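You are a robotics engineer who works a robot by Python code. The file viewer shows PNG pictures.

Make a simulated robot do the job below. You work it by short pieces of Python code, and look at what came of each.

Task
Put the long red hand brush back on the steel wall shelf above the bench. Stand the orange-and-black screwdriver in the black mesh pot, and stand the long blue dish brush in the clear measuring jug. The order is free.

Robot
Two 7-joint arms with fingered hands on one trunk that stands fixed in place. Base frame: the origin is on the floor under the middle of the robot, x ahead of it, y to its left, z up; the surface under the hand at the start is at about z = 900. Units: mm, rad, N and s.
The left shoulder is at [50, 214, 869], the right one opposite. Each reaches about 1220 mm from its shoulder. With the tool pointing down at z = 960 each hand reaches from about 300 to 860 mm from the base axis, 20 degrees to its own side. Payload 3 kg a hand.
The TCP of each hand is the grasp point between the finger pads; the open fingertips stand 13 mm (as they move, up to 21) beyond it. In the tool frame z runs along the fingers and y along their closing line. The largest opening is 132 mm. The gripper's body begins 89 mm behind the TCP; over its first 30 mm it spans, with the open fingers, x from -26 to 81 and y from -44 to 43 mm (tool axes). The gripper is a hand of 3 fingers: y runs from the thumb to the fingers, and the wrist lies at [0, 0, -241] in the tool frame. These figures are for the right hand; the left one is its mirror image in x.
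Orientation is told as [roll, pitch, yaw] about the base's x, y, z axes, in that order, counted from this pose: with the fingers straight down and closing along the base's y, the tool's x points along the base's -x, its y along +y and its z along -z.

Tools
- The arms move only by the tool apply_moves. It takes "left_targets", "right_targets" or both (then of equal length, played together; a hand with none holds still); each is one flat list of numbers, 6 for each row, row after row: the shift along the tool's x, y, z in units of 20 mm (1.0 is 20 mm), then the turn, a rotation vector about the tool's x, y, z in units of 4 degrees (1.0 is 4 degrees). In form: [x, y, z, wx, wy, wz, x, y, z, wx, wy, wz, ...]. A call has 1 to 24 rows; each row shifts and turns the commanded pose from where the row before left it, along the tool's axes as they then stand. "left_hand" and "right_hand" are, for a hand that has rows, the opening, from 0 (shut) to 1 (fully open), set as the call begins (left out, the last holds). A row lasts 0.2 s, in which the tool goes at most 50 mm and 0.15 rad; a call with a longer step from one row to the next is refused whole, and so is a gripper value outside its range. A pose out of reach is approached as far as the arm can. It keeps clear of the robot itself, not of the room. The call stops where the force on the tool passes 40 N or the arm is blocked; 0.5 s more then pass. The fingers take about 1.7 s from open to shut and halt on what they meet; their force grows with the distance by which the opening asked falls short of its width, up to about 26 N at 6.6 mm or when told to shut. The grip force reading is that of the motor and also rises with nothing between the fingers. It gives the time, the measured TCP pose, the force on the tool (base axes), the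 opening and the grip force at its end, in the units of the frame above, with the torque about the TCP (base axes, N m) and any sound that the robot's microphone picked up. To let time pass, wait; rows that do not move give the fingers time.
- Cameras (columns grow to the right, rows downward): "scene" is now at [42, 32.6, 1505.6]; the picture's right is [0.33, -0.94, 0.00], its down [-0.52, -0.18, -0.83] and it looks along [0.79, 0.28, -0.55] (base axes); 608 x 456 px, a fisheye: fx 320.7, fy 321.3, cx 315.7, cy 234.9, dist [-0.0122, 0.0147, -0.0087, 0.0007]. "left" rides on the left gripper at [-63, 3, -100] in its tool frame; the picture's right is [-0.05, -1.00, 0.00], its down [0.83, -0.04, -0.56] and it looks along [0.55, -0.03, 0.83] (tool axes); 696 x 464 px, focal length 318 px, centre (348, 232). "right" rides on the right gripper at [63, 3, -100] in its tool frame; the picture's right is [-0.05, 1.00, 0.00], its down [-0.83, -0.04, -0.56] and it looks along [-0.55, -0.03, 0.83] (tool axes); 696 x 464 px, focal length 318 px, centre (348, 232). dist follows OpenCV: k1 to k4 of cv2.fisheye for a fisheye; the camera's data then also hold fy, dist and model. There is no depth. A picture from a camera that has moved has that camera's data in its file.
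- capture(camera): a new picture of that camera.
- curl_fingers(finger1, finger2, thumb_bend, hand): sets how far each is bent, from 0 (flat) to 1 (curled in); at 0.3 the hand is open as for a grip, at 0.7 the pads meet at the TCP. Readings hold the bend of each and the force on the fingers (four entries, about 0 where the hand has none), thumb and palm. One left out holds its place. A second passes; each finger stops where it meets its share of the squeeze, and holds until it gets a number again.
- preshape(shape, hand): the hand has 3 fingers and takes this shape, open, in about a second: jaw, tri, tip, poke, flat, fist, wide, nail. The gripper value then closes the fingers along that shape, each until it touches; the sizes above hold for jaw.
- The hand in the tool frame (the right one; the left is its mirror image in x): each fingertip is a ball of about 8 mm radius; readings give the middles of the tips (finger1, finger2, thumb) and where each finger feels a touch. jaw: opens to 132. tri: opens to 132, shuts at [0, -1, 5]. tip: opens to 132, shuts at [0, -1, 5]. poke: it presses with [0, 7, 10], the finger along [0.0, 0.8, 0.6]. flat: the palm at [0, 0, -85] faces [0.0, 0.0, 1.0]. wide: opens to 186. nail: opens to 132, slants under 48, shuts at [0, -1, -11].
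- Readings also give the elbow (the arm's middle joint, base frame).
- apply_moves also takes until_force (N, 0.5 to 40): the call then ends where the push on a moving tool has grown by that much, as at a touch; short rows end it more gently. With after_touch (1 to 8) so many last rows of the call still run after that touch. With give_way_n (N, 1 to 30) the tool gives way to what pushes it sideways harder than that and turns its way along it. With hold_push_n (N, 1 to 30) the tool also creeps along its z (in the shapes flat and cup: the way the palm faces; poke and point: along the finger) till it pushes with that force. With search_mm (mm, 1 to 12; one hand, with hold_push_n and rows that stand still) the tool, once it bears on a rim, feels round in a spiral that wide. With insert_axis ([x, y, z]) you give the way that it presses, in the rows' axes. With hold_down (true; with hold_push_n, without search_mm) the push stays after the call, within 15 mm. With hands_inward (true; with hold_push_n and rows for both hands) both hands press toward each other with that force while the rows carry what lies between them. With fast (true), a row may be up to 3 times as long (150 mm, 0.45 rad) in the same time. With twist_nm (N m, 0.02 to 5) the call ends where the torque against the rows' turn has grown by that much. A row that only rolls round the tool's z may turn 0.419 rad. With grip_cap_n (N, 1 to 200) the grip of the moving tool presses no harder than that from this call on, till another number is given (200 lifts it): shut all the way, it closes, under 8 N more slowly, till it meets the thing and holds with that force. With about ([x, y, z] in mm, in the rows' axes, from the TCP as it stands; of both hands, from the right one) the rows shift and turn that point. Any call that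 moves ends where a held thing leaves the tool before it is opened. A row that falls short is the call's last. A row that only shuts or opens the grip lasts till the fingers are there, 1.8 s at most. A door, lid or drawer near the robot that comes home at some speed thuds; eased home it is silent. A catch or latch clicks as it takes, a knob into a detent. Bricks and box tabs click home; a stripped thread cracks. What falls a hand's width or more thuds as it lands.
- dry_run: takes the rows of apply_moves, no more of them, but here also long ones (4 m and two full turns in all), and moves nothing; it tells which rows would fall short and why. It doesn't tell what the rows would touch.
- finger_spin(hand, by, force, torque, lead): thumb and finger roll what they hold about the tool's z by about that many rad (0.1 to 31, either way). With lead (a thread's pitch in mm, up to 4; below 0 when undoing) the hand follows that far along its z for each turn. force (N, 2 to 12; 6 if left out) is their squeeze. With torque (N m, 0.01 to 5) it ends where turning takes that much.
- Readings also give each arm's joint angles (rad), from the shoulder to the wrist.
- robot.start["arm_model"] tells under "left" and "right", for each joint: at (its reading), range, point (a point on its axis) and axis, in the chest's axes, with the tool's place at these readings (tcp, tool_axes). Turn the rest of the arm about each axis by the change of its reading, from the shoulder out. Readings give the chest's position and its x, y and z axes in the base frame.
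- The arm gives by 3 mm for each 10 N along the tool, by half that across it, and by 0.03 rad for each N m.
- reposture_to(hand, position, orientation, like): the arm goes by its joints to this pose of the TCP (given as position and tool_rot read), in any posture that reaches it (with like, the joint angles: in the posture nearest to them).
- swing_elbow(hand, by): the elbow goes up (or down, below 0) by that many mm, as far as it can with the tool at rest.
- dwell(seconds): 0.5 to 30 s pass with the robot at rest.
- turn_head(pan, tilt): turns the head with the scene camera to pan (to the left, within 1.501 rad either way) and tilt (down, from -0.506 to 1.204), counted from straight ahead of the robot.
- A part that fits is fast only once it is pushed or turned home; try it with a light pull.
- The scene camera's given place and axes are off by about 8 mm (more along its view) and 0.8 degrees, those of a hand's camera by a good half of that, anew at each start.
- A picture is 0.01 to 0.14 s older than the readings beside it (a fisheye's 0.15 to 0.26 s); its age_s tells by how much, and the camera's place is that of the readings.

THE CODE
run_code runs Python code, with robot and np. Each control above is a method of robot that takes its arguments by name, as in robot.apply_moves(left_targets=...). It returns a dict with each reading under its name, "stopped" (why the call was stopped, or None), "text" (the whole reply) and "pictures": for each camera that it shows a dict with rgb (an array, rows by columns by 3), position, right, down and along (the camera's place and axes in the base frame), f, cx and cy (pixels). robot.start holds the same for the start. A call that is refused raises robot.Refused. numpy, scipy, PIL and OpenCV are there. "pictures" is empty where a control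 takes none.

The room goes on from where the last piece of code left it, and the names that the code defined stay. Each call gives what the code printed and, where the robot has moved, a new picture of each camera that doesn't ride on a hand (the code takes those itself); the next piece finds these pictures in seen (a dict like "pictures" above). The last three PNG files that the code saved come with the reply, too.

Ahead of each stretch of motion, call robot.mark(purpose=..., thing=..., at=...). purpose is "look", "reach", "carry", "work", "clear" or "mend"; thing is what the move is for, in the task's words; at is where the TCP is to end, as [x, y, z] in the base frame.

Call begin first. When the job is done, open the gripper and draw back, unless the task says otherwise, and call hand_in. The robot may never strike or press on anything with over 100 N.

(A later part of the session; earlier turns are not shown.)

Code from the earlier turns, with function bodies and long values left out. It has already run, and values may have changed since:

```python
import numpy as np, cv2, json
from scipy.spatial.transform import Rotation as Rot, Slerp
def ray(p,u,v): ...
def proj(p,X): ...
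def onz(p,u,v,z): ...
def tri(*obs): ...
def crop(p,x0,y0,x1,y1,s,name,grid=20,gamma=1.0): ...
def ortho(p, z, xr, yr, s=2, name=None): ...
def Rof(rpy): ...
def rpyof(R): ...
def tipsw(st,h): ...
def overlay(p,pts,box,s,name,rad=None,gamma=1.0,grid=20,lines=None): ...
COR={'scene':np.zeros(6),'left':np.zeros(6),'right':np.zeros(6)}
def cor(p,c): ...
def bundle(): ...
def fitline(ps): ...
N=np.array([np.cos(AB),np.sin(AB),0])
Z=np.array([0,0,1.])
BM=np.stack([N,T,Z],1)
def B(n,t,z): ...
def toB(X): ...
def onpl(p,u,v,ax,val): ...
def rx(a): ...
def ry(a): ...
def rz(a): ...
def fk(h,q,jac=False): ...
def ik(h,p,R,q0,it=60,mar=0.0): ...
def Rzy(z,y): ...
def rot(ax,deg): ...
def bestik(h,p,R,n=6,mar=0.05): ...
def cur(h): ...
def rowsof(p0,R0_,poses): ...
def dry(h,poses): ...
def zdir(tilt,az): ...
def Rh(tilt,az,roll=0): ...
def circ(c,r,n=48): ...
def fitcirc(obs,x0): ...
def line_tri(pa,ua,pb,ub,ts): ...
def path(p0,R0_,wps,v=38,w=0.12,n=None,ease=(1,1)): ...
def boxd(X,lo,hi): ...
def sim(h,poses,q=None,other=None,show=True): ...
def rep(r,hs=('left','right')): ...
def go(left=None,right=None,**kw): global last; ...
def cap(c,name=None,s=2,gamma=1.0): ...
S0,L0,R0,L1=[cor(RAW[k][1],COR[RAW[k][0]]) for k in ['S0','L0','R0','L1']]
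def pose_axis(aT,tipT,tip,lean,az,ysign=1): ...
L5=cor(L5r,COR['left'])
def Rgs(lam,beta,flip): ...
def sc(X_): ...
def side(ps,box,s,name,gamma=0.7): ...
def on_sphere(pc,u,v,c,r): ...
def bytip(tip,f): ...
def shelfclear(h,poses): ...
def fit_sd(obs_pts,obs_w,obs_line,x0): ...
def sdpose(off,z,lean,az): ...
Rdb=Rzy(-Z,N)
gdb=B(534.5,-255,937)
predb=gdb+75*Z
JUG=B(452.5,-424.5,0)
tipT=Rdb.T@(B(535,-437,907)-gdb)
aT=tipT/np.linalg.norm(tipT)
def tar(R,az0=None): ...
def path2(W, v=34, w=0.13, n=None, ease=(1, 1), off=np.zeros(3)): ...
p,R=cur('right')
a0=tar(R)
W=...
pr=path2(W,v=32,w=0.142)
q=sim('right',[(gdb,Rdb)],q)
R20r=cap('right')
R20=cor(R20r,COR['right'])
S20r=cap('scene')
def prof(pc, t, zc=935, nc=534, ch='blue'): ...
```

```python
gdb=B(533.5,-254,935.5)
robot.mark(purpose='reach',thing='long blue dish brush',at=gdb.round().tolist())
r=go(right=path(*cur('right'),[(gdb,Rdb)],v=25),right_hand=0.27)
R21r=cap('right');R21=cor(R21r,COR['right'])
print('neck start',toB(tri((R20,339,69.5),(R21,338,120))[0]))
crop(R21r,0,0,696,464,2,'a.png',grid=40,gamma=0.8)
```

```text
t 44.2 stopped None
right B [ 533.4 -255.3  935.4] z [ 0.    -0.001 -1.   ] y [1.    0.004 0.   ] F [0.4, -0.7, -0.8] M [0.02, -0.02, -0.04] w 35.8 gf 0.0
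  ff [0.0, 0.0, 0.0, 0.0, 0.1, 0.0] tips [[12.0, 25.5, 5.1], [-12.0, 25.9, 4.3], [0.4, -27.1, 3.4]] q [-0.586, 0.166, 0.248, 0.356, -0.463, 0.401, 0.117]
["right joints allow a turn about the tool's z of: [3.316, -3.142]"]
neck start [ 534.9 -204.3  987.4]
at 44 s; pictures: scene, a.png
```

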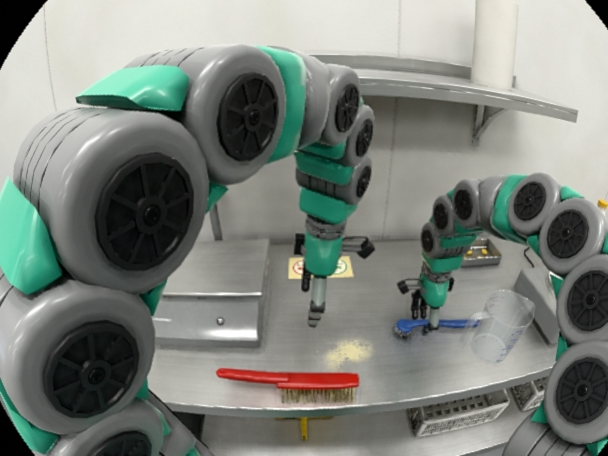

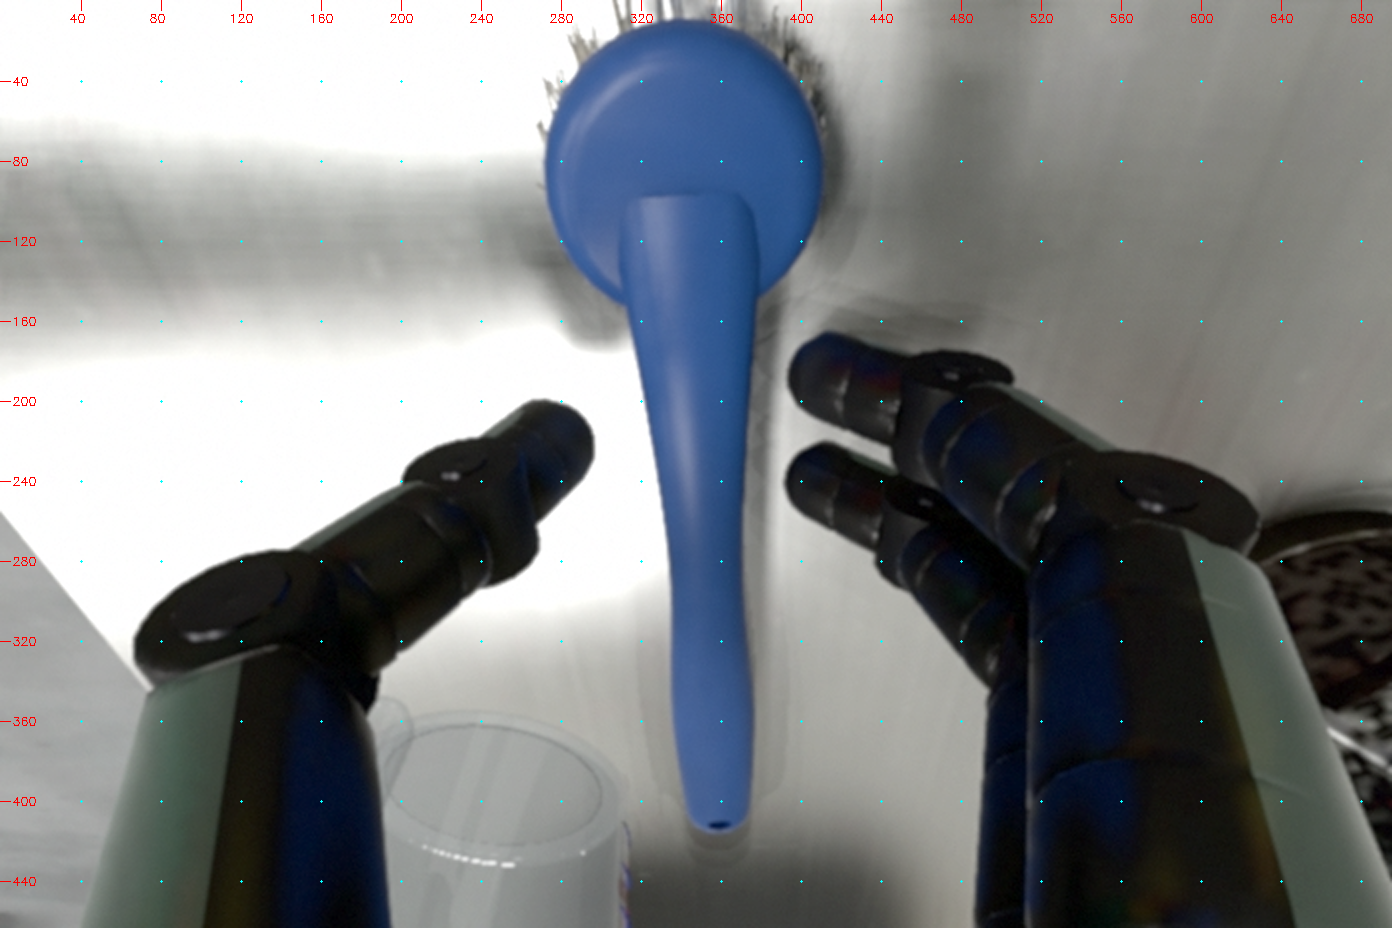

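```python
for zc in (930,935,940):
    print(zc,[(round(np.diff(prof(R20,t,zc))[0],1),round(np.diff(prof(R21,t,zc))[0],1),round(np.mean(prof(R21,t,zc)),1)) for t in (-243,-255,-267)])
print('neck start',toB(tri((R20,339,69.5),(R21,343,97))[0]),'hole',toB(tri((R20,354.7,326),(R21,359.5,412))[0]))
```

```text
930 [(np.float64(18.3), np.float64(19.0), np.float64(534.6)), (np.float64(16.7), np.float64(17.3), np.float64(534.7)), (np.float64(15.3), np.float64(16.1), np.float64(534.8))]
935 [(np.float64(17.6), np.float64(17.7), np.float64(534.8)), (np.float64(16.1), np.float64(46.7), np.float64(532.4)), (np.float64(14.8), np.float64(14.8), np.float64(534.8))]
940 [(np.float64(17.0), np.float64(16.4), np.float64(534.9)), (np.float64(15.4), np.float64(47.7), np.float64(532.9)), (np.float64(14.5), np.float64(13.7), np.float64(535.0))]
neck start [ 534.3 -208.1  949.3] hole [ 534.1 -417.6  917.1]
at 44 s; pictures: none, as the robot has not moved
```

```python
p,R=cur('right')
r=go(right=[(p,R)],right_hand=0.0,grip_cap_n=12)
R22r=cap('right');R22=cor(R22r,COR['right'])
side([R21r,R22r],(230,0,480,464),2,'a.png')
p,R=cur('right');gripT=np.array([0,0,0.5])
tipT=R.T@(B(533.5,-436,908)-p);aT=(tipT-gripT)/np.linalg.norm(tipT-gripT);print(tipT,proj(R22,p+R@tipT))
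JUG=B(452,-424.5,0)
for az in (45,30,10,-10):
    hh=rot(Z,az)@N
    pa,Ra=pose_axis(aT,tipT,JUG-12*hh+Z*1062,18,az,-1);pe,Re=pose_axis(aT,tipT,JUG-36*hh+Z*908,26,az,-1)
    sl=Slerp([0,1],Rot.from_matrix([R,Ra]))
    wp=[bytip(B(545,-436,965),0.03),bytip(B(548,-432,1055),0.25),bytip(B(505,-428,1078),0.65),(pa,Ra)]
    pp=path(p,R,wp,v=34,w=0.13);p2=path(pa,Ra,[(pe,Re)])
    qq=sim('right',pp,show=False);print(az,len(pp),toB(pa),qq.round(2),np.round(ik('right',pa,Ra,qq)[1:]));qq=sim('right',p2,qq,show=False);print('   ',toB(pe),qq.round(2),np.round(ik('right',pe,Re,qq)[1:]))
    print(dry('right',(pp+[(pe,Re)])[-24:]).split('\n')[0])
```

```text
t 45.7 stopped None
right B [ 533.2 -255.4  935.4] z [ 0.    -0.001 -1.   ] y [1.    0.004 0.   ] F [-1.2, 0.2, 1.0] M [-0.05, -0.01, 0.01] w 9.9 gf 11.9
  ff [1.1, 1.8, 0.0, 0.0, 2.9, 0.0] tips [[12.2, 14.1, 5.2], [-11.3, 12.5, 4.9], [0.6, -14.2, 5.3]] q [-0.586, 0.166, 0.248, 0.356, -0.463, 0.401, 0.117]
['right_touch: [[13.1, 8.0, 0.6], [-10.8, 6.6, 2.2], [0.3, -6.6, 2.8]]', "right joints allow a turn about the tool's z of: [3.316, -3.142]"]
[-180.60883549   -0.41641814   27.5806226 ] [[358.03789537 412.7393724 ]]
45 16 [ 483.1 -393.4 1235.9] [-0.42 -0.03  0.63  0.28 -0.3   0.45  0.37] [0. 0.]
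    [ 482.9 -393.6 1072.4] [-0.11  0.05  0.63  0.39 -0.3   0.36  0.18] [0. 0.]
every row is in reach
30 17 [ 490.1 -402.5 1235.9] [-0.24 -0.05  0.62  0.37 -0.42  0.33  0.62] [0. 0.]
    [ 489.8 -402.7 1072.4] [ 0.03  0.02  0.63  0.47 -0.46  0.25  0.48] [0. 0.]
every row is in reach
10 19 [ 495.3 -416.9 1235.9] [-0.   -0.06  0.48  0.48 -0.39  0.17  0.95] [0. 0.]
    [ 495.  -416.9 1072.4] [ 0.18  0.01  0.47  0.56 -0.48  0.08  0.89] [0. 0.]
every row is in reach
-10 20 [ 495.3 -432.1 1235.9] [ 0.06 -0.07  0.22  0.53 -0.24  0.05  1.35] [0. 0.]
    [ 495.  -432.1 1072.4] [ 0.14 -0.01  0.2   0.61 -0.27 -0.04  1.32] [0. 0.]
every row is in reach
at 46 s; pictures: scene, a.png
```

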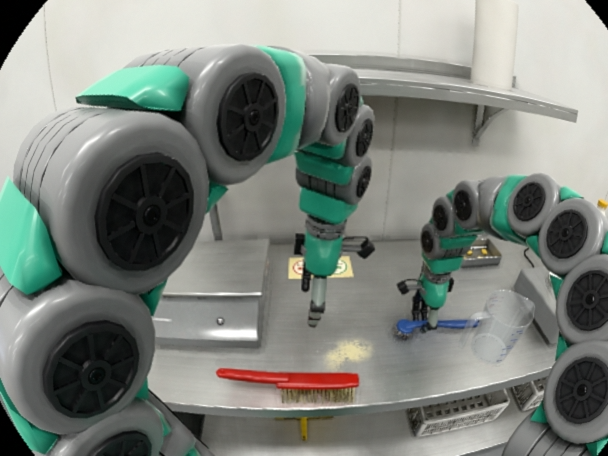

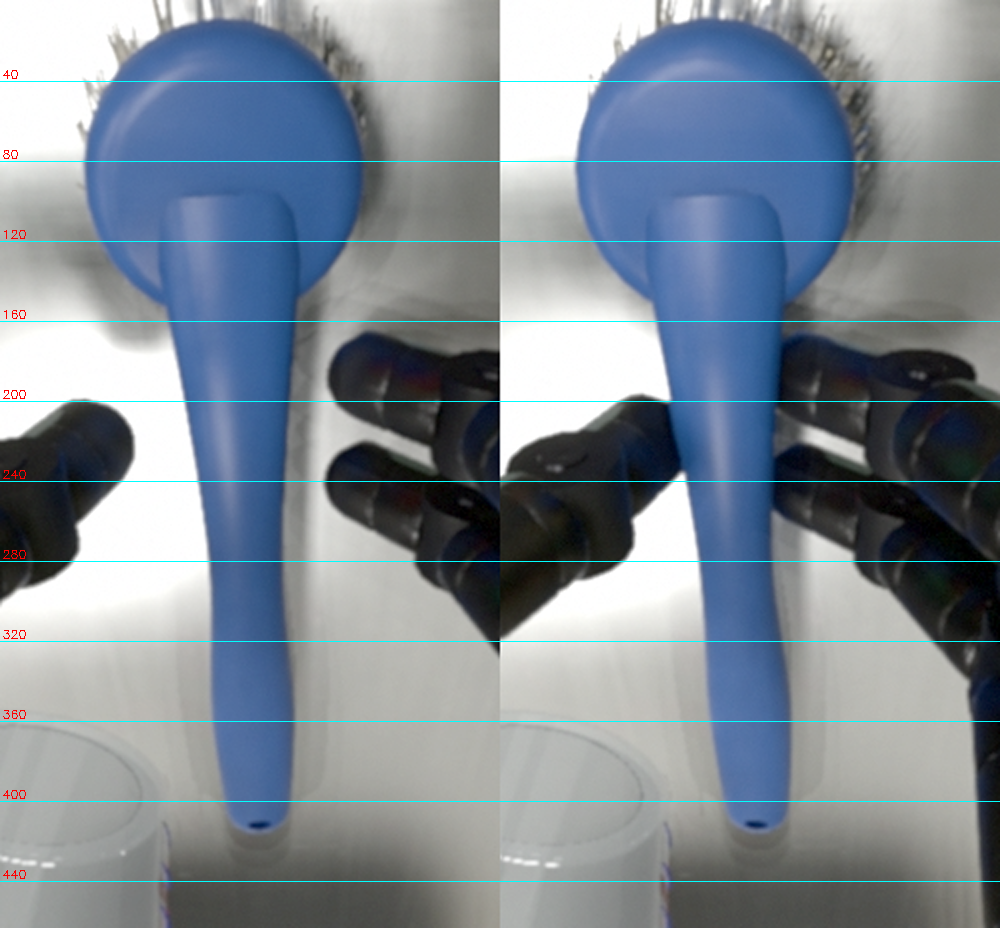

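```python
az=5;hh=rot(Z,az)@N
pe,Re=pose_axis(aT,tipT,JUG-36*hh+Z*908,26,az,-1)
robot.mark(purpose='carry',thing='long blue dish brush',at=pe.round().tolist())
r=go(right=[(p+k*Z+0.15*k*N,R) for k in (0,2,7,14,20)],right_hand=0.0,grip_cap_n=17)
R23r=cap('right');R23=cor(R23r,COR['right'])
side([R22r,R23r],(230,0,480,464),2,'a.png')
```

```text
t 47.2 stopped None
right B [ 534.  -254.4  955. ] z [-0.002  0.001 -1.   ] y [ 1.     0.004 -0.002] F [1.3, 0.0, -0.8] M [-0.01, 0.03, 0.01] w 0.2 gf 17.6
  ff [0.2, 0.0, 0.0, 0.0, 0.0, 0.1] tips [[12.3, 3.8, 2.5], [-12.6, 2.7, 2.8], [0.1, -3.6, 1.0]] q [-0.599, 0.162, 0.246, 0.342, -0.452, 0.421, 0.105]
["right joints allow a turn about the tool's z of: [3.142, -3.142]"]
at 47 s; pictures: scene, a.png
```

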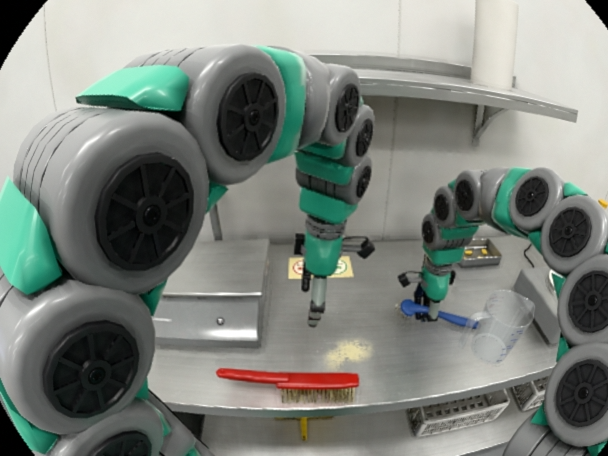

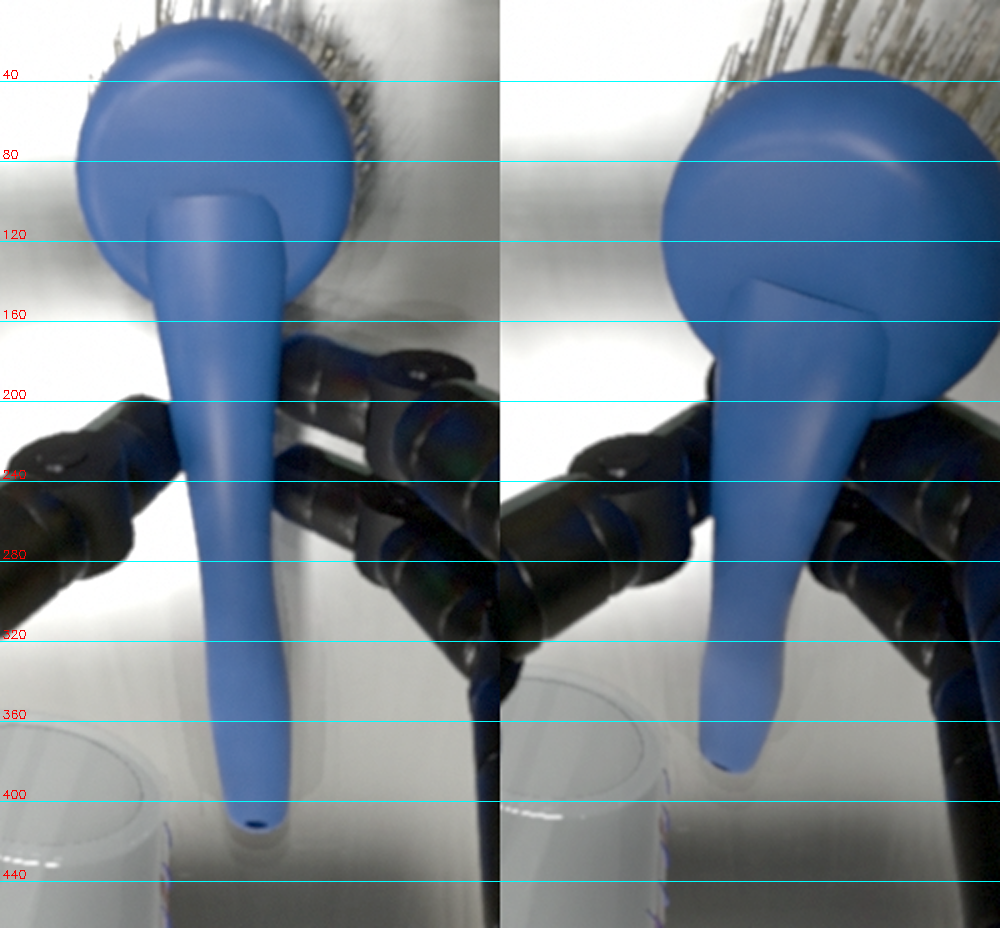

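```python
R24r=cap('right','a.png',gamma=0.7);R24=cor(R24r,COR['right']);S24r=cap('scene');S24=cor(S24r,COR['scene'])
crop(S24r,380,270,520,370,8,'b.png',gamma=0.7,grid=10)
```

```text
at 47 s; pictures: a.png, b.png
```

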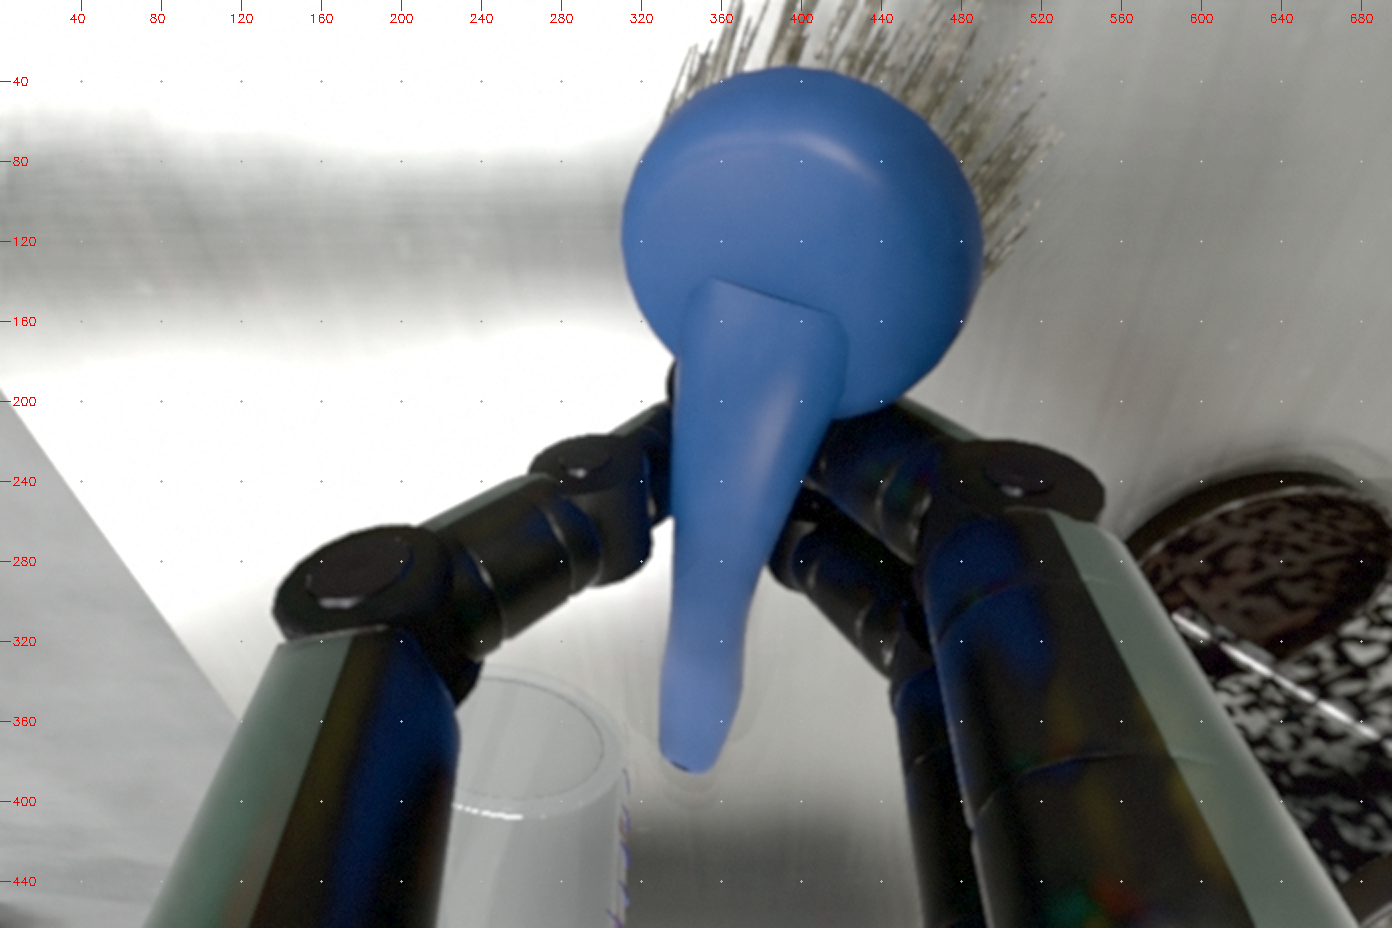

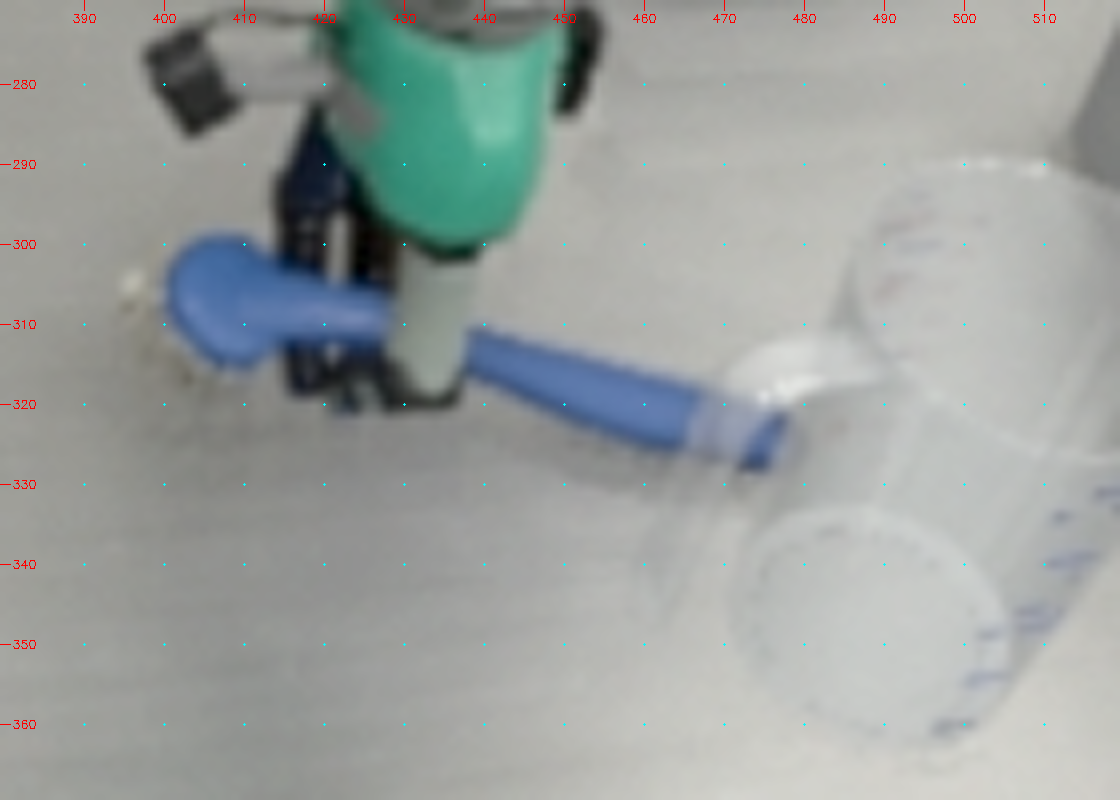

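```python
p,R=cur('right')
robot.mark(purpose='mend',thing='long blue dish brush',at=B(534,-254,939).round().tolist())
r=go(right=path(p,R,[(B(533,-254,916),Rdb)],v=12))
R25r=cap('right')
p,R=cur('right')
r=go(right=[(p,R)],right_hand=0.32)
R26r=cap('right');R26=cor(R26r,COR['right'])
side([R25r,R26r],(180,0,540,464),2,'a.png')
```

```text
t 49.2 stopped stopped in row 6 (right hand): the held thing left the tool; the commanded pose is now the measured one
right B [ 535.6 -253.6  917.3] z [ 0.006  0.001 -1.   ] y [ 1.    -0.004  0.006] F [-0.3, -0.1, -0.6] M [0.01, 0.0, 0.01] w 0.2 gf 17.2
  ff [0.2, 0.0, 0.0, 0.0, 0.0, 0.0] tips [[12.1, 2.7, 3.0], [-12.6, 2.7, 2.8], [0.3, -2.2, 1.0]] q [-0.572, 0.173, 0.239, 0.365, -0.456, 0.382, 0.131]
["right joints allow a turn about the tool's z of: [3.316, -3.142]", 'stopped in row 6 (right hand): the held thing left the tool; the commanded pose is now the measured one']
t 50.2 stopped None
right B [ 535.6 -253.6  917.3] z [ 0.006  0.001 -1.   ] y [ 1.    -0.004  0.006] F [0.9, 0.5, 0.0] M [-0.01, 0.0, 0.01] w 42.1 gf 0.0
  ff [0.0, 0.0, 0.0, 0.0, 0.0, 0.1] tips [[12.0, 28.3, 4.9], [-11.4, 29.1, 4.9], [-0.8, -30.4, 4.5]] q [-0.572, 0.173, 0.239, 0.365, -0.456, 0.382, 0.129]
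["right joints allow a turn about the tool's z of: [3.316, -3.142]"]
at 50 s; pictures: scene, a.png
```

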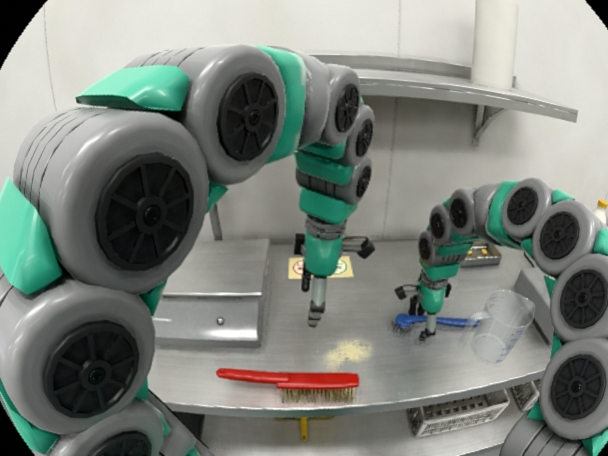

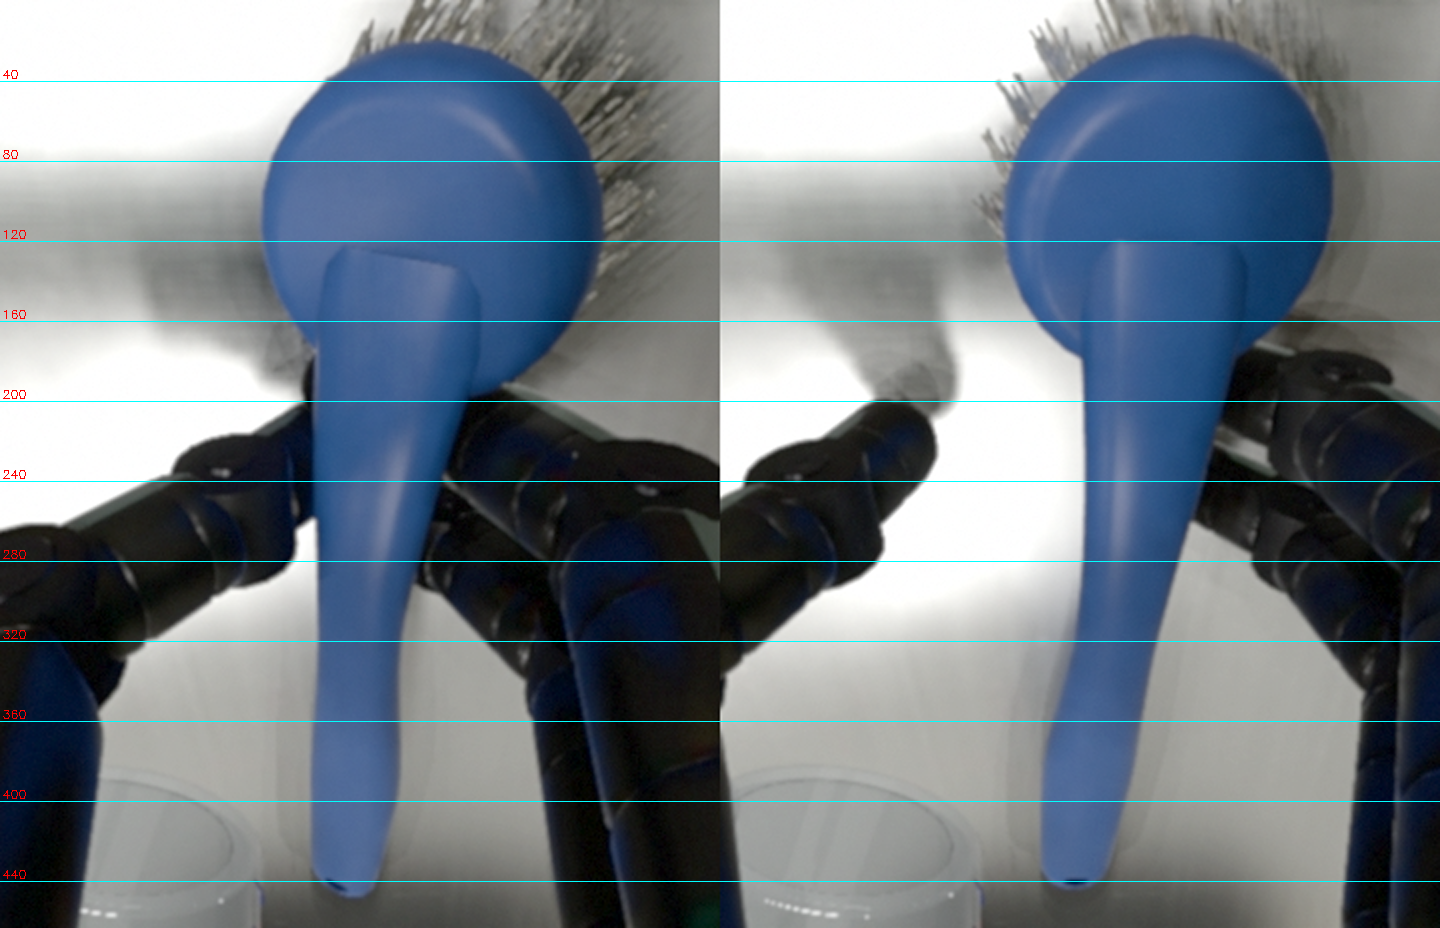

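```python
R27r=cap('right');R27=cor(R27r,COR['right'])
for t in (-243,-255,-267,-290): print(t,np.round(prof(R27,t,935,545),1))
print('neck start',toB(onz(R27,410,121,942)),toB(onz(R21,343,97,942)))
print('head',toB(onz(R27,404,100,930)),toB(onz(R21,341,84,930)))
print('hole',toB(onz(R27,357.5,440.5,912)),toB(onz(R21,359.5,412,912)))
crop(R27r,0,0,696,464,2,'a.png',grid=40,gamma=0.8)
```

```text
-243 [541.1 559.4]
-255 [540.6 557.5]
-267 [539.9 554.9]
-290 [536.5 551.5]
neck start [ 552.  -210.9  942. ] [ 534.8 -209.4  942. ]
head [ 552.4 -208.8  930. ] [ 534.1 -207.9  930. ]
hole [ 533.5 -428.2  912. ] [ 534.9 -427.5  912. ]
at 50 s; pictures: a.png
```

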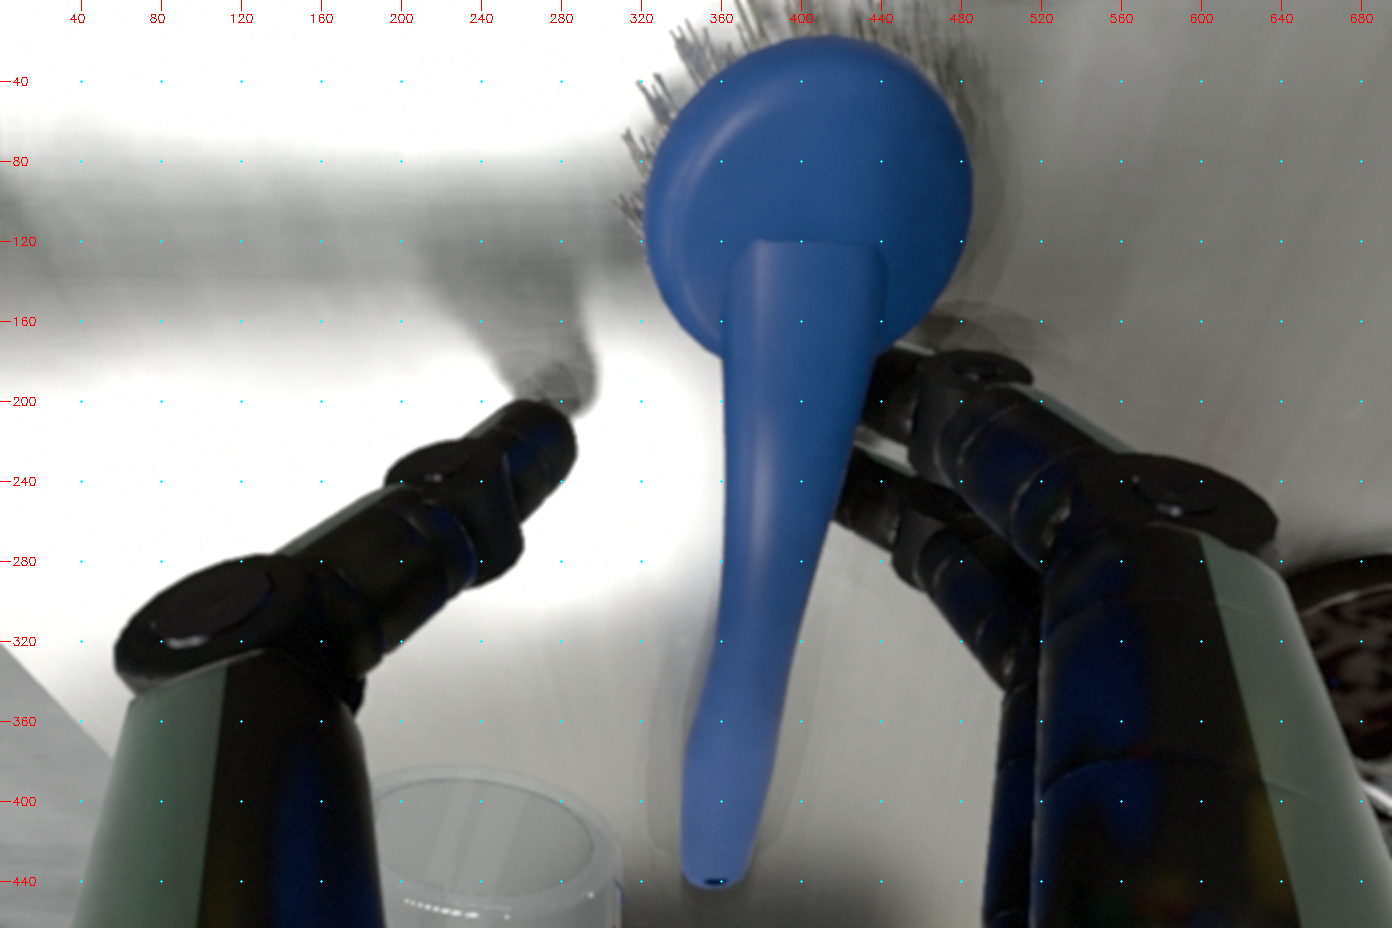

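```python
p,R=cur('right')
Rdb=rot(Z,-4.9)@Rzy(-Z,N);gdb=B(549,-256,940.7)
r=go(right=path(p,R,[(B(545,-255,926),Slerp([0,1],Rot.from_matrix([R,Rdb]))(0.6).as_matrix()),(gdb,Rdb)],v=12,w=0.05),right_hand=0.24)
R28r=cap('right');R28=cor(R28r,COR['right'])
p,R=cur('right')
r=go(right=[(p,R)],right_hand=0.0,grip_cap_n=12)
R29r=cap('right')
last=robot.dwell(seconds=0.6);rep(last,['right'])
R30r=cap('right')
side([R28r,R29r,R30r],(230,0,480,464),2,'a.png')
```

```text
t 51.5 stopped None
right B [ 548.2 -257.1  940. ] z [ 0.     0.002 -1.   ] y [ 0.997 -0.08   0.   ] F [0.4, -0.2, -0.4] M [-0.01, -0.02, 0.01] w 30.0 gf 0.1
  ff [0.0, 0.1, 0.0, 0.0, 0.0, 0.1] tips [[12.0, 23.8, 6.1], [-11.9, 23.0, 7.1], [-0.2, -25.5, 3.7]] q [-0.586, 0.178, 0.236, 0.335, -0.424, 0.414, 0.169]
["right joints allow a turn about the tool's z of: [3.142, -3.142]"]
t 52.9 stopped None
right B [ 548.5 -257.1  939.6] z [ 0.  0. -1.] y [ 0.997 -0.08   0.   ] F [0.1, -0.7, 0.1] M [-0.01, -0.01, -0.03] w 12.7 gf 11.9
  ff [5.3, 5.5, 0.0, 0.0, 10.6, 0.0] tips [[11.5, 13.3, 4.6], [-11.8, 12.8, 6.2], [0.2, -16.1, 3.9]] q [-0.586, 0.178, 0.236, 0.335, -0.424, 0.414, 0.169]
['right_touch: [[12.3, 8.6, 4.3], [-11.1, 6.3, 6.2], [0.2, -10.0, 4.1]]', "right joints allow a turn about the tool's z of: [3.142, -3.142]"]
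t 53.5 stopped None
right B [ 548.5 -257.1  939.6] z [ 0.  0. -1.] y [ 0.997 -0.08   0.   ] F [0.0, 0.8, -0.2] M [0.0, 0.01, -0.03] w 12.6 gf 12.4
  ff [5.6, 5.8, 0.0, 0.0, 11.2, 0.1] tips [[11.5, 13.3, 4.6], [-11.8, 12.8, 6.2], [0.2, -16.1, 3.9]] q [-0.586, 0.178, 0.236, 0.335, -0.424, 0.414, 0.169]
['right_touch: [[11.5, 7.4, 5.0], [-10.8, 7.6, 6.6], [-0.1, -10.0, 4.2]]']
at 54 s; pictures: scene, a.png
```

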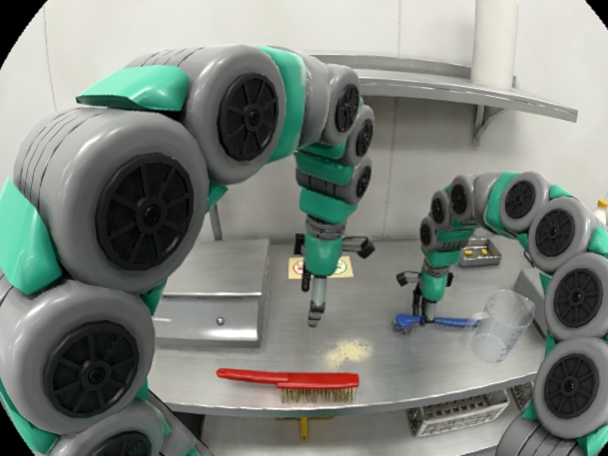

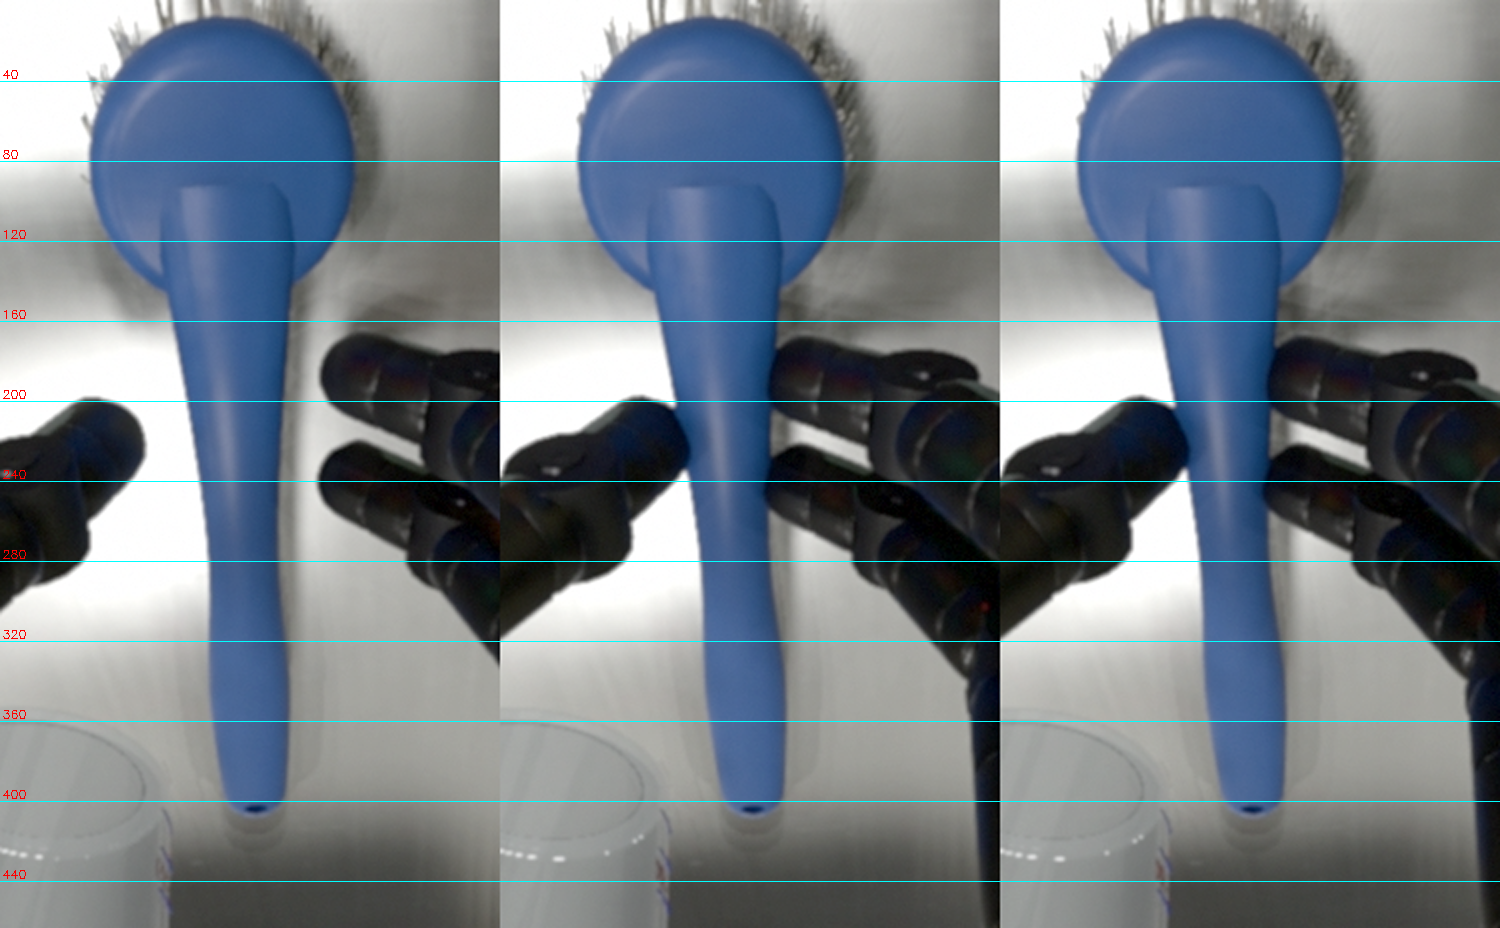

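```python
p,R=cur('right');R30=cor(R30r,COR['right'])
endW=onz(R30,356,405,908);print(toB(endW))
robot.mark(purpose='carry',thing='long blue dish brush',at=pe.round().tolist())
r=go(right=path(p,R,[(p+25*Z+3*N,R)],n=5))
R31r=cap('right')
last=robot.dwell(seconds=1.2);rep(last,['right'])
R32r=cap('right')
side([R30r,R31r,R32r],(230,0,480,464),2,'a.png')
```

```text
[ 532.3 -434.   908. ]
t 54.8 stopped None
right B [ 551.9 -255.9  966.4] z [ 0.002  0.002 -1.   ] y [ 0.997 -0.08   0.002] F [-0.4, 0.1, -0.6] M [0.0, 0.01, -0.02] w 12.6 gf 12.0
  ff [5.7, 5.4, 0.0, 0.0, 11.0, 0.0] tips [[11.5, 13.3, 4.6], [-11.8, 12.8, 6.2], [0.2, -16.1, 3.9]] q [-0.6, 0.175, 0.232, 0.318, -0.41, 0.438, 0.154]
['right_touch: [[12.2, 7.5, 5.1], [-11.4, 6.8, 6.0], [0.3, -9.7, 4.3]]', "right joints allow a turn about the tool's z of: [3.142, -3.142]"]
t 56.0 stopped None
right B [ 551.7 -255.9  966. ] z [ 0.     0.002 -1.   ] y [ 0.997 -0.08   0.   ] F [-1.5, 0.4, -0.3] M [0.03, 0.01, 0.0] w 12.6 gf 12.1
  ff [5.7, 5.3, 0.0, 0.0, 11.1, 0.0] tips [[11.5, 13.3, 4.6], [-11.8, 12.8, 6.2], [0.2, -16.1, 3.9]] q [-0.6, 0.175, 0.232, 0.318, -0.41, 0.438, 0.155]
['right_touch: [[12.4, 6.9, 5.0], [-10.9, 7.0, 6.1], [0.0, -10.2, 5.1]]']
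at 56 s; pictures: scene, a.png
```

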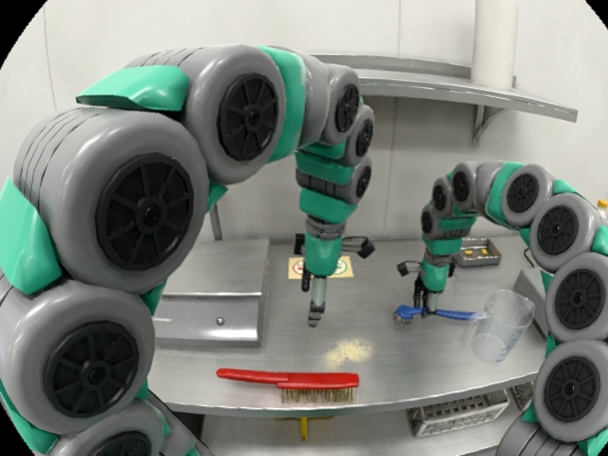

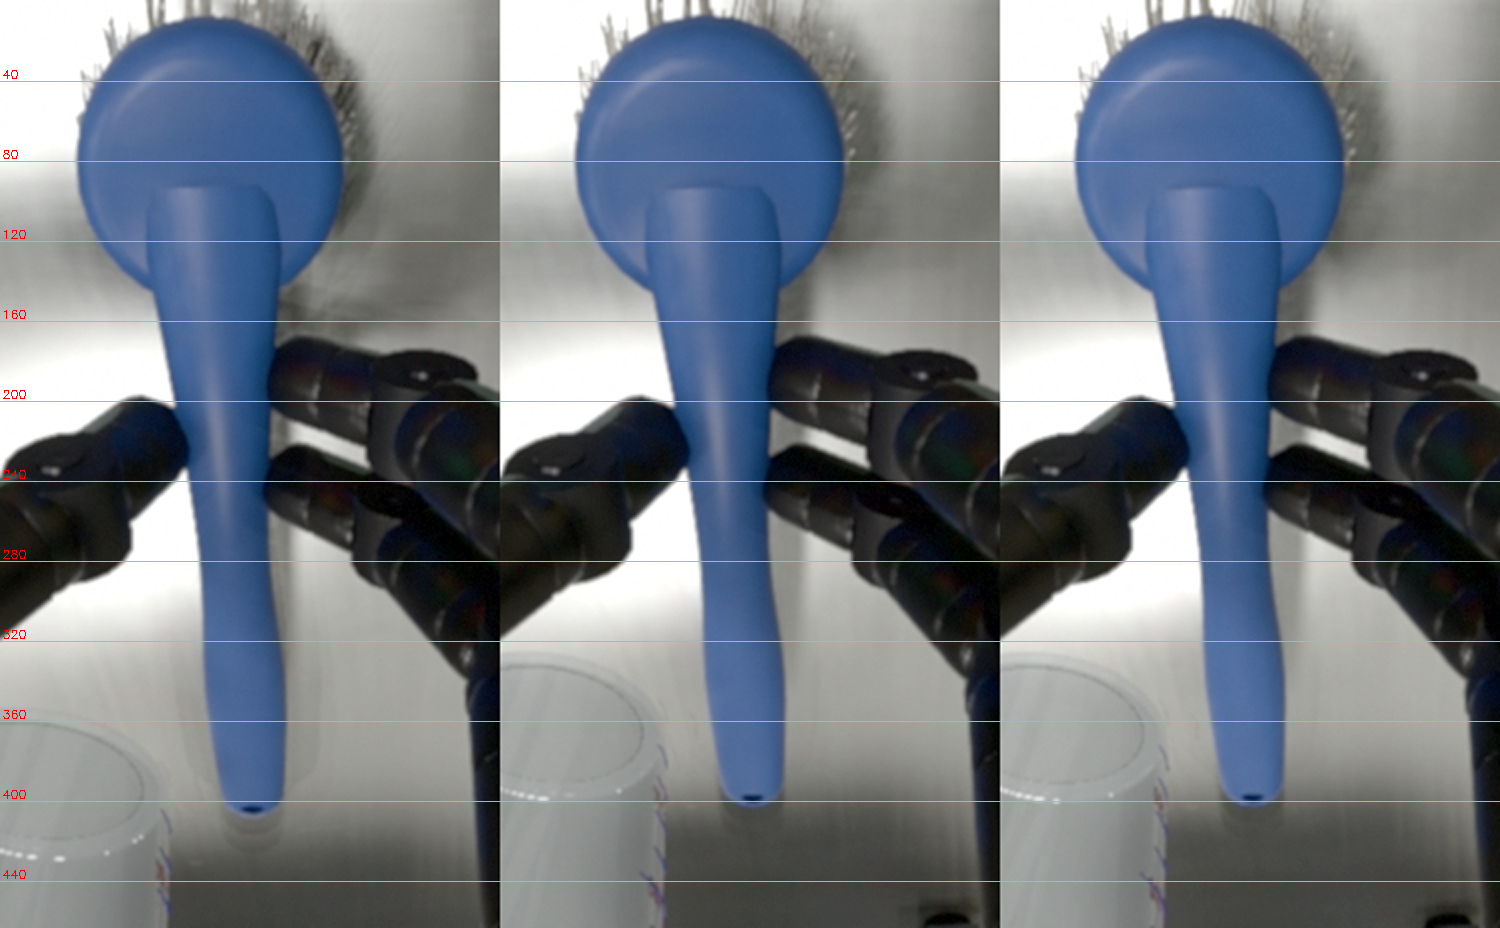

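```python
R32=cor(R32r,COR['right']);p,R=cur('right');gripT=np.array([0,-1.2,5.0])
tipT=R.T@(on_sphere(R32,356,399.5,p+R@gripT,181)-p);aT=(tipT-gripT)/np.linalg.norm(tipT-gripT);print(tipT,toB(p+R@tipT))
az=5;hh=rot(Z,az)@N
pa,Ra=pose_axis(aT,tipT,JUG-10*hh+Z*1062,20,az,-1);pe,Re=pose_axis(aT,tipT,JUG-33*hh+Z*908,27,az,-1)
sl=Slerp([0,1],Rot.from_matrix([R,Ra]))
wp=[bytip(B(546,-435,985),0.04),bytip(B(546,-432,1058),0.25),bytip(B(502,-428,1080),0.65),(pa,Ra)]
pr=path(p,R,wp,v=32,w=0.125)
q=sim('right',pr)
for pp,RR in pr: print(toB(pp+RR@tipT).round(),end=' ')
p2=path(pa,Ra,[(pe,Re)],n=4);q=sim('right',p2,q)
print(dry('right',pr+p2[1::2]))
```

```text
[-178.35950053   -1.52921776   35.80227568] [ 535.9 -433.5  929.8]
0 [555.0, -256.0, 977.0] [-0.61, 0.17, 0.23, 0.31, -0.4, 0.45, 0.15] err 0 0.0 shelf 139 12 arm 152
1 [561.0, -258.0, 1000.0] [-0.62, 0.17, 0.23, 0.29, -0.39, 0.47, 0.14] err 0 0.0 shelf 123 12 arm 154
2 [570.0, -260.0, 1030.0] [-0.64, 0.17, 0.24, 0.26, -0.37, 0.5, 0.14] err 0 0.0 shelf 105 12 arm 162
3 [581.0, -263.0, 1060.0] [-0.65, 0.17, 0.24, 0.23, -0.35, 0.52, 0.16] err 0 0.0 shelf 93 12 arm 175
4 [592.0, -267.0, 1090.0] [-0.66, 0.17, 0.25, 0.21, -0.33, 0.53, 0.19] err 0 0.0 shelf 81 13 arm 187
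5 [601.0, -273.0, 1120.0] [-0.66, 0.17, 0.27, 0.19, -0.31, 0.54, 0.25] err 0 0.0 shelf 68 13 arm 202
6 [603.0, -281.0, 1145.0] [-0.66, 0.15, 0.28, 0.19, -0.3, 0.53, 0.32] err 0 0.0 shelf 72 13 arm 222
7 [602.0, -292.0, 1166.0] [-0.64, 0.13, 0.3, 0.2, -0.3, 0.51, 0.4] err 0 0.0 shelf 85 13 arm 236
8 [599.0, -304.0, 1184.0] [-0.62, 0.11, 0.31, 0.22, -0.31, 0.48, 0.48] err 0 0.0 shelf 103 14 arm 247
9 [595.0, -318.0, 1200.0] [-0.59, 0.09, 0.32, 0.24, -0.32, 0.45, 0.57] err 0 0.0 shelf 113 14 arm 259
10 [591.0, -332.0, 1212.0] [-0.55, 0.06, 0.34, 0.27, -0.33, 0.41, 0.65] err 0 0.0 shelf 128 14 arm 271
11 [585.0, -346.0, 1220.0] [-0.49, 0.04, 0.35, 0.3, -0.34, 0.37, 0.73] err 0 0.0 shelf 144 14 arm 282
12 [577.0, -361.0, 1225.0] [-0.42, 0.02, 0.36, 0.33, -0.35, 0.33, 0.82] err 0 0.0 shelf 165 14 arm 291
13 [562.0, -376.0, 1229.0] [-0.34, 0.0, 0.37, 0.37, -0.36, 0.28, 0.9] err 0 0.0 shelf 191 14 arm 292
14 [542.0, -392.0, 1232.0] [-0.23, -0.02, 0.38, 0.41, -0.37, 0.24, 0.98] err 0 0.0 shelf 221 14 arm 292
15 [522.0, -406.0, 1234.0] [-0.13, -0.04, 0.39, 0.44, -0.37, 0.2, 1.04] err 0 0.0 shelf 250 14 arm 292
16 [507.0, -416.0, 1234.0] [-0.06, -0.05, 0.39, 0.47, -0.37, 0.17, 1.07] err 0 0.0 shelf 270 14 arm 292
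17 [500.0, -422.0, 1235.0] [-0.02, -0.05, 0.4, 0.48, -0.37, 0.16, 1.09] err 0 0.0 shelf 280 14 arm 292
[ 538. -434.  941.] [ 542. -434.  961.] [ 546. -435.  988.] [ 550. -435. 1011.] [ 552. -435. 1032.] [ 550. -433. 1050.] [ 542. -431. 1062.] [ 532. -431. 1071.] [ 523. -430. 1078.] [ 515. -430. 1082.] [ 508. -430. 1083.] [ 502. -428. 1080.] [ 495. -426. 1076.] [ 484. -425. 1072.] [ 470. -424. 1068.] [ 456. -424. 1065.] [ 447. -425. 1063.] [ 442. -425. 1062.] 0 [499.0, -422.0, 1205.0] [0.02, -0.05, 0.4, 0.5, -0.39, 0.14, 1.08] err 0 0.0 shelf 287 14 arm 292
1 [498.0, -422.0, 1145.0] [0.09, -0.03, 0.41, 0.53, -0.42, 0.11, 1.06] err 0 0.0 shelf 307 14 arm 292
2 [498.0, -422.0, 1097.0] [0.14, -0.01, 0.4, 0.55, -0.44, 0.08, 1.04] err 0 0.0 shelf 328 14 arm 292
3 [497.0, -422.0, 1072.0] [0.16, 0.01, 0.39, 0.56, -0.44, 0.06, 1.03] err 0 0.0 shelf 340 14 arm 292
every row is in reach
right fingertips at the last pose, as now bent (base frame): [[636.0, -208.0, 1079.0], [624.0, -213.0, 1059.0], [615.0, -185.0, 1070.0]]
at 56 s; pictures: scene
```

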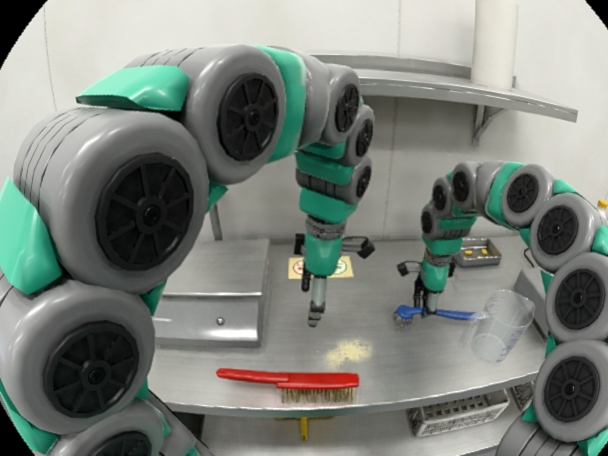

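```python
robot.mark(purpose='carry',thing='long blue dish brush',at=pe.round().tolist())
r=go(right=pr)
R33r=cap('right');R33=cor(R33r,COR['right']);S33r=cap('scene');S33=cor(S33r,COR['scene'])
p,R=cur('right');cj=[circ(JUG+1041*Z,59),circ(JUG+900*Z,48)]
overlay(R33,[p+R@tipT,JUG+904*Z],(0,0,696,464),2,'a.png',gamma=0.9,grid=40,lines=cj)
overlay(S33,[p+R@tipT],(400,180,600,380),5,'b.png',gamma=0.8,grid=20,lines=cj)
```

```text
t 60.0 stopped None
right B [ 498.3 -420.7 1235.1] z [ 0.864  0.07  -0.499] y [ 0.086 -0.996  0.007] F [-0.4, -1.3, -1.4] M [-0.03, 0.0, 0.0] w 11.6 gf 11.9
  ff [5.1, 5.6, 0.0, 0.0, 10.4, 0.1] tips [[11.5, 13.3, 4.6], [-11.8, 12.8, 6.2], [0.2, -16.1, 3.9]] q [-0.009, -0.054, 0.393, 0.48, -0.356, 0.161, 1.075]
['right_touch: [[11.8, 9.5, 5.8], [-10.7, 6.9, 5.9], [-0.9, -8.3, 5.9]]', "right joints allow a turn about the tool's z of: [2.967, -4.538]"]
at 60 s; pictures: scene, a.png, b.png
```

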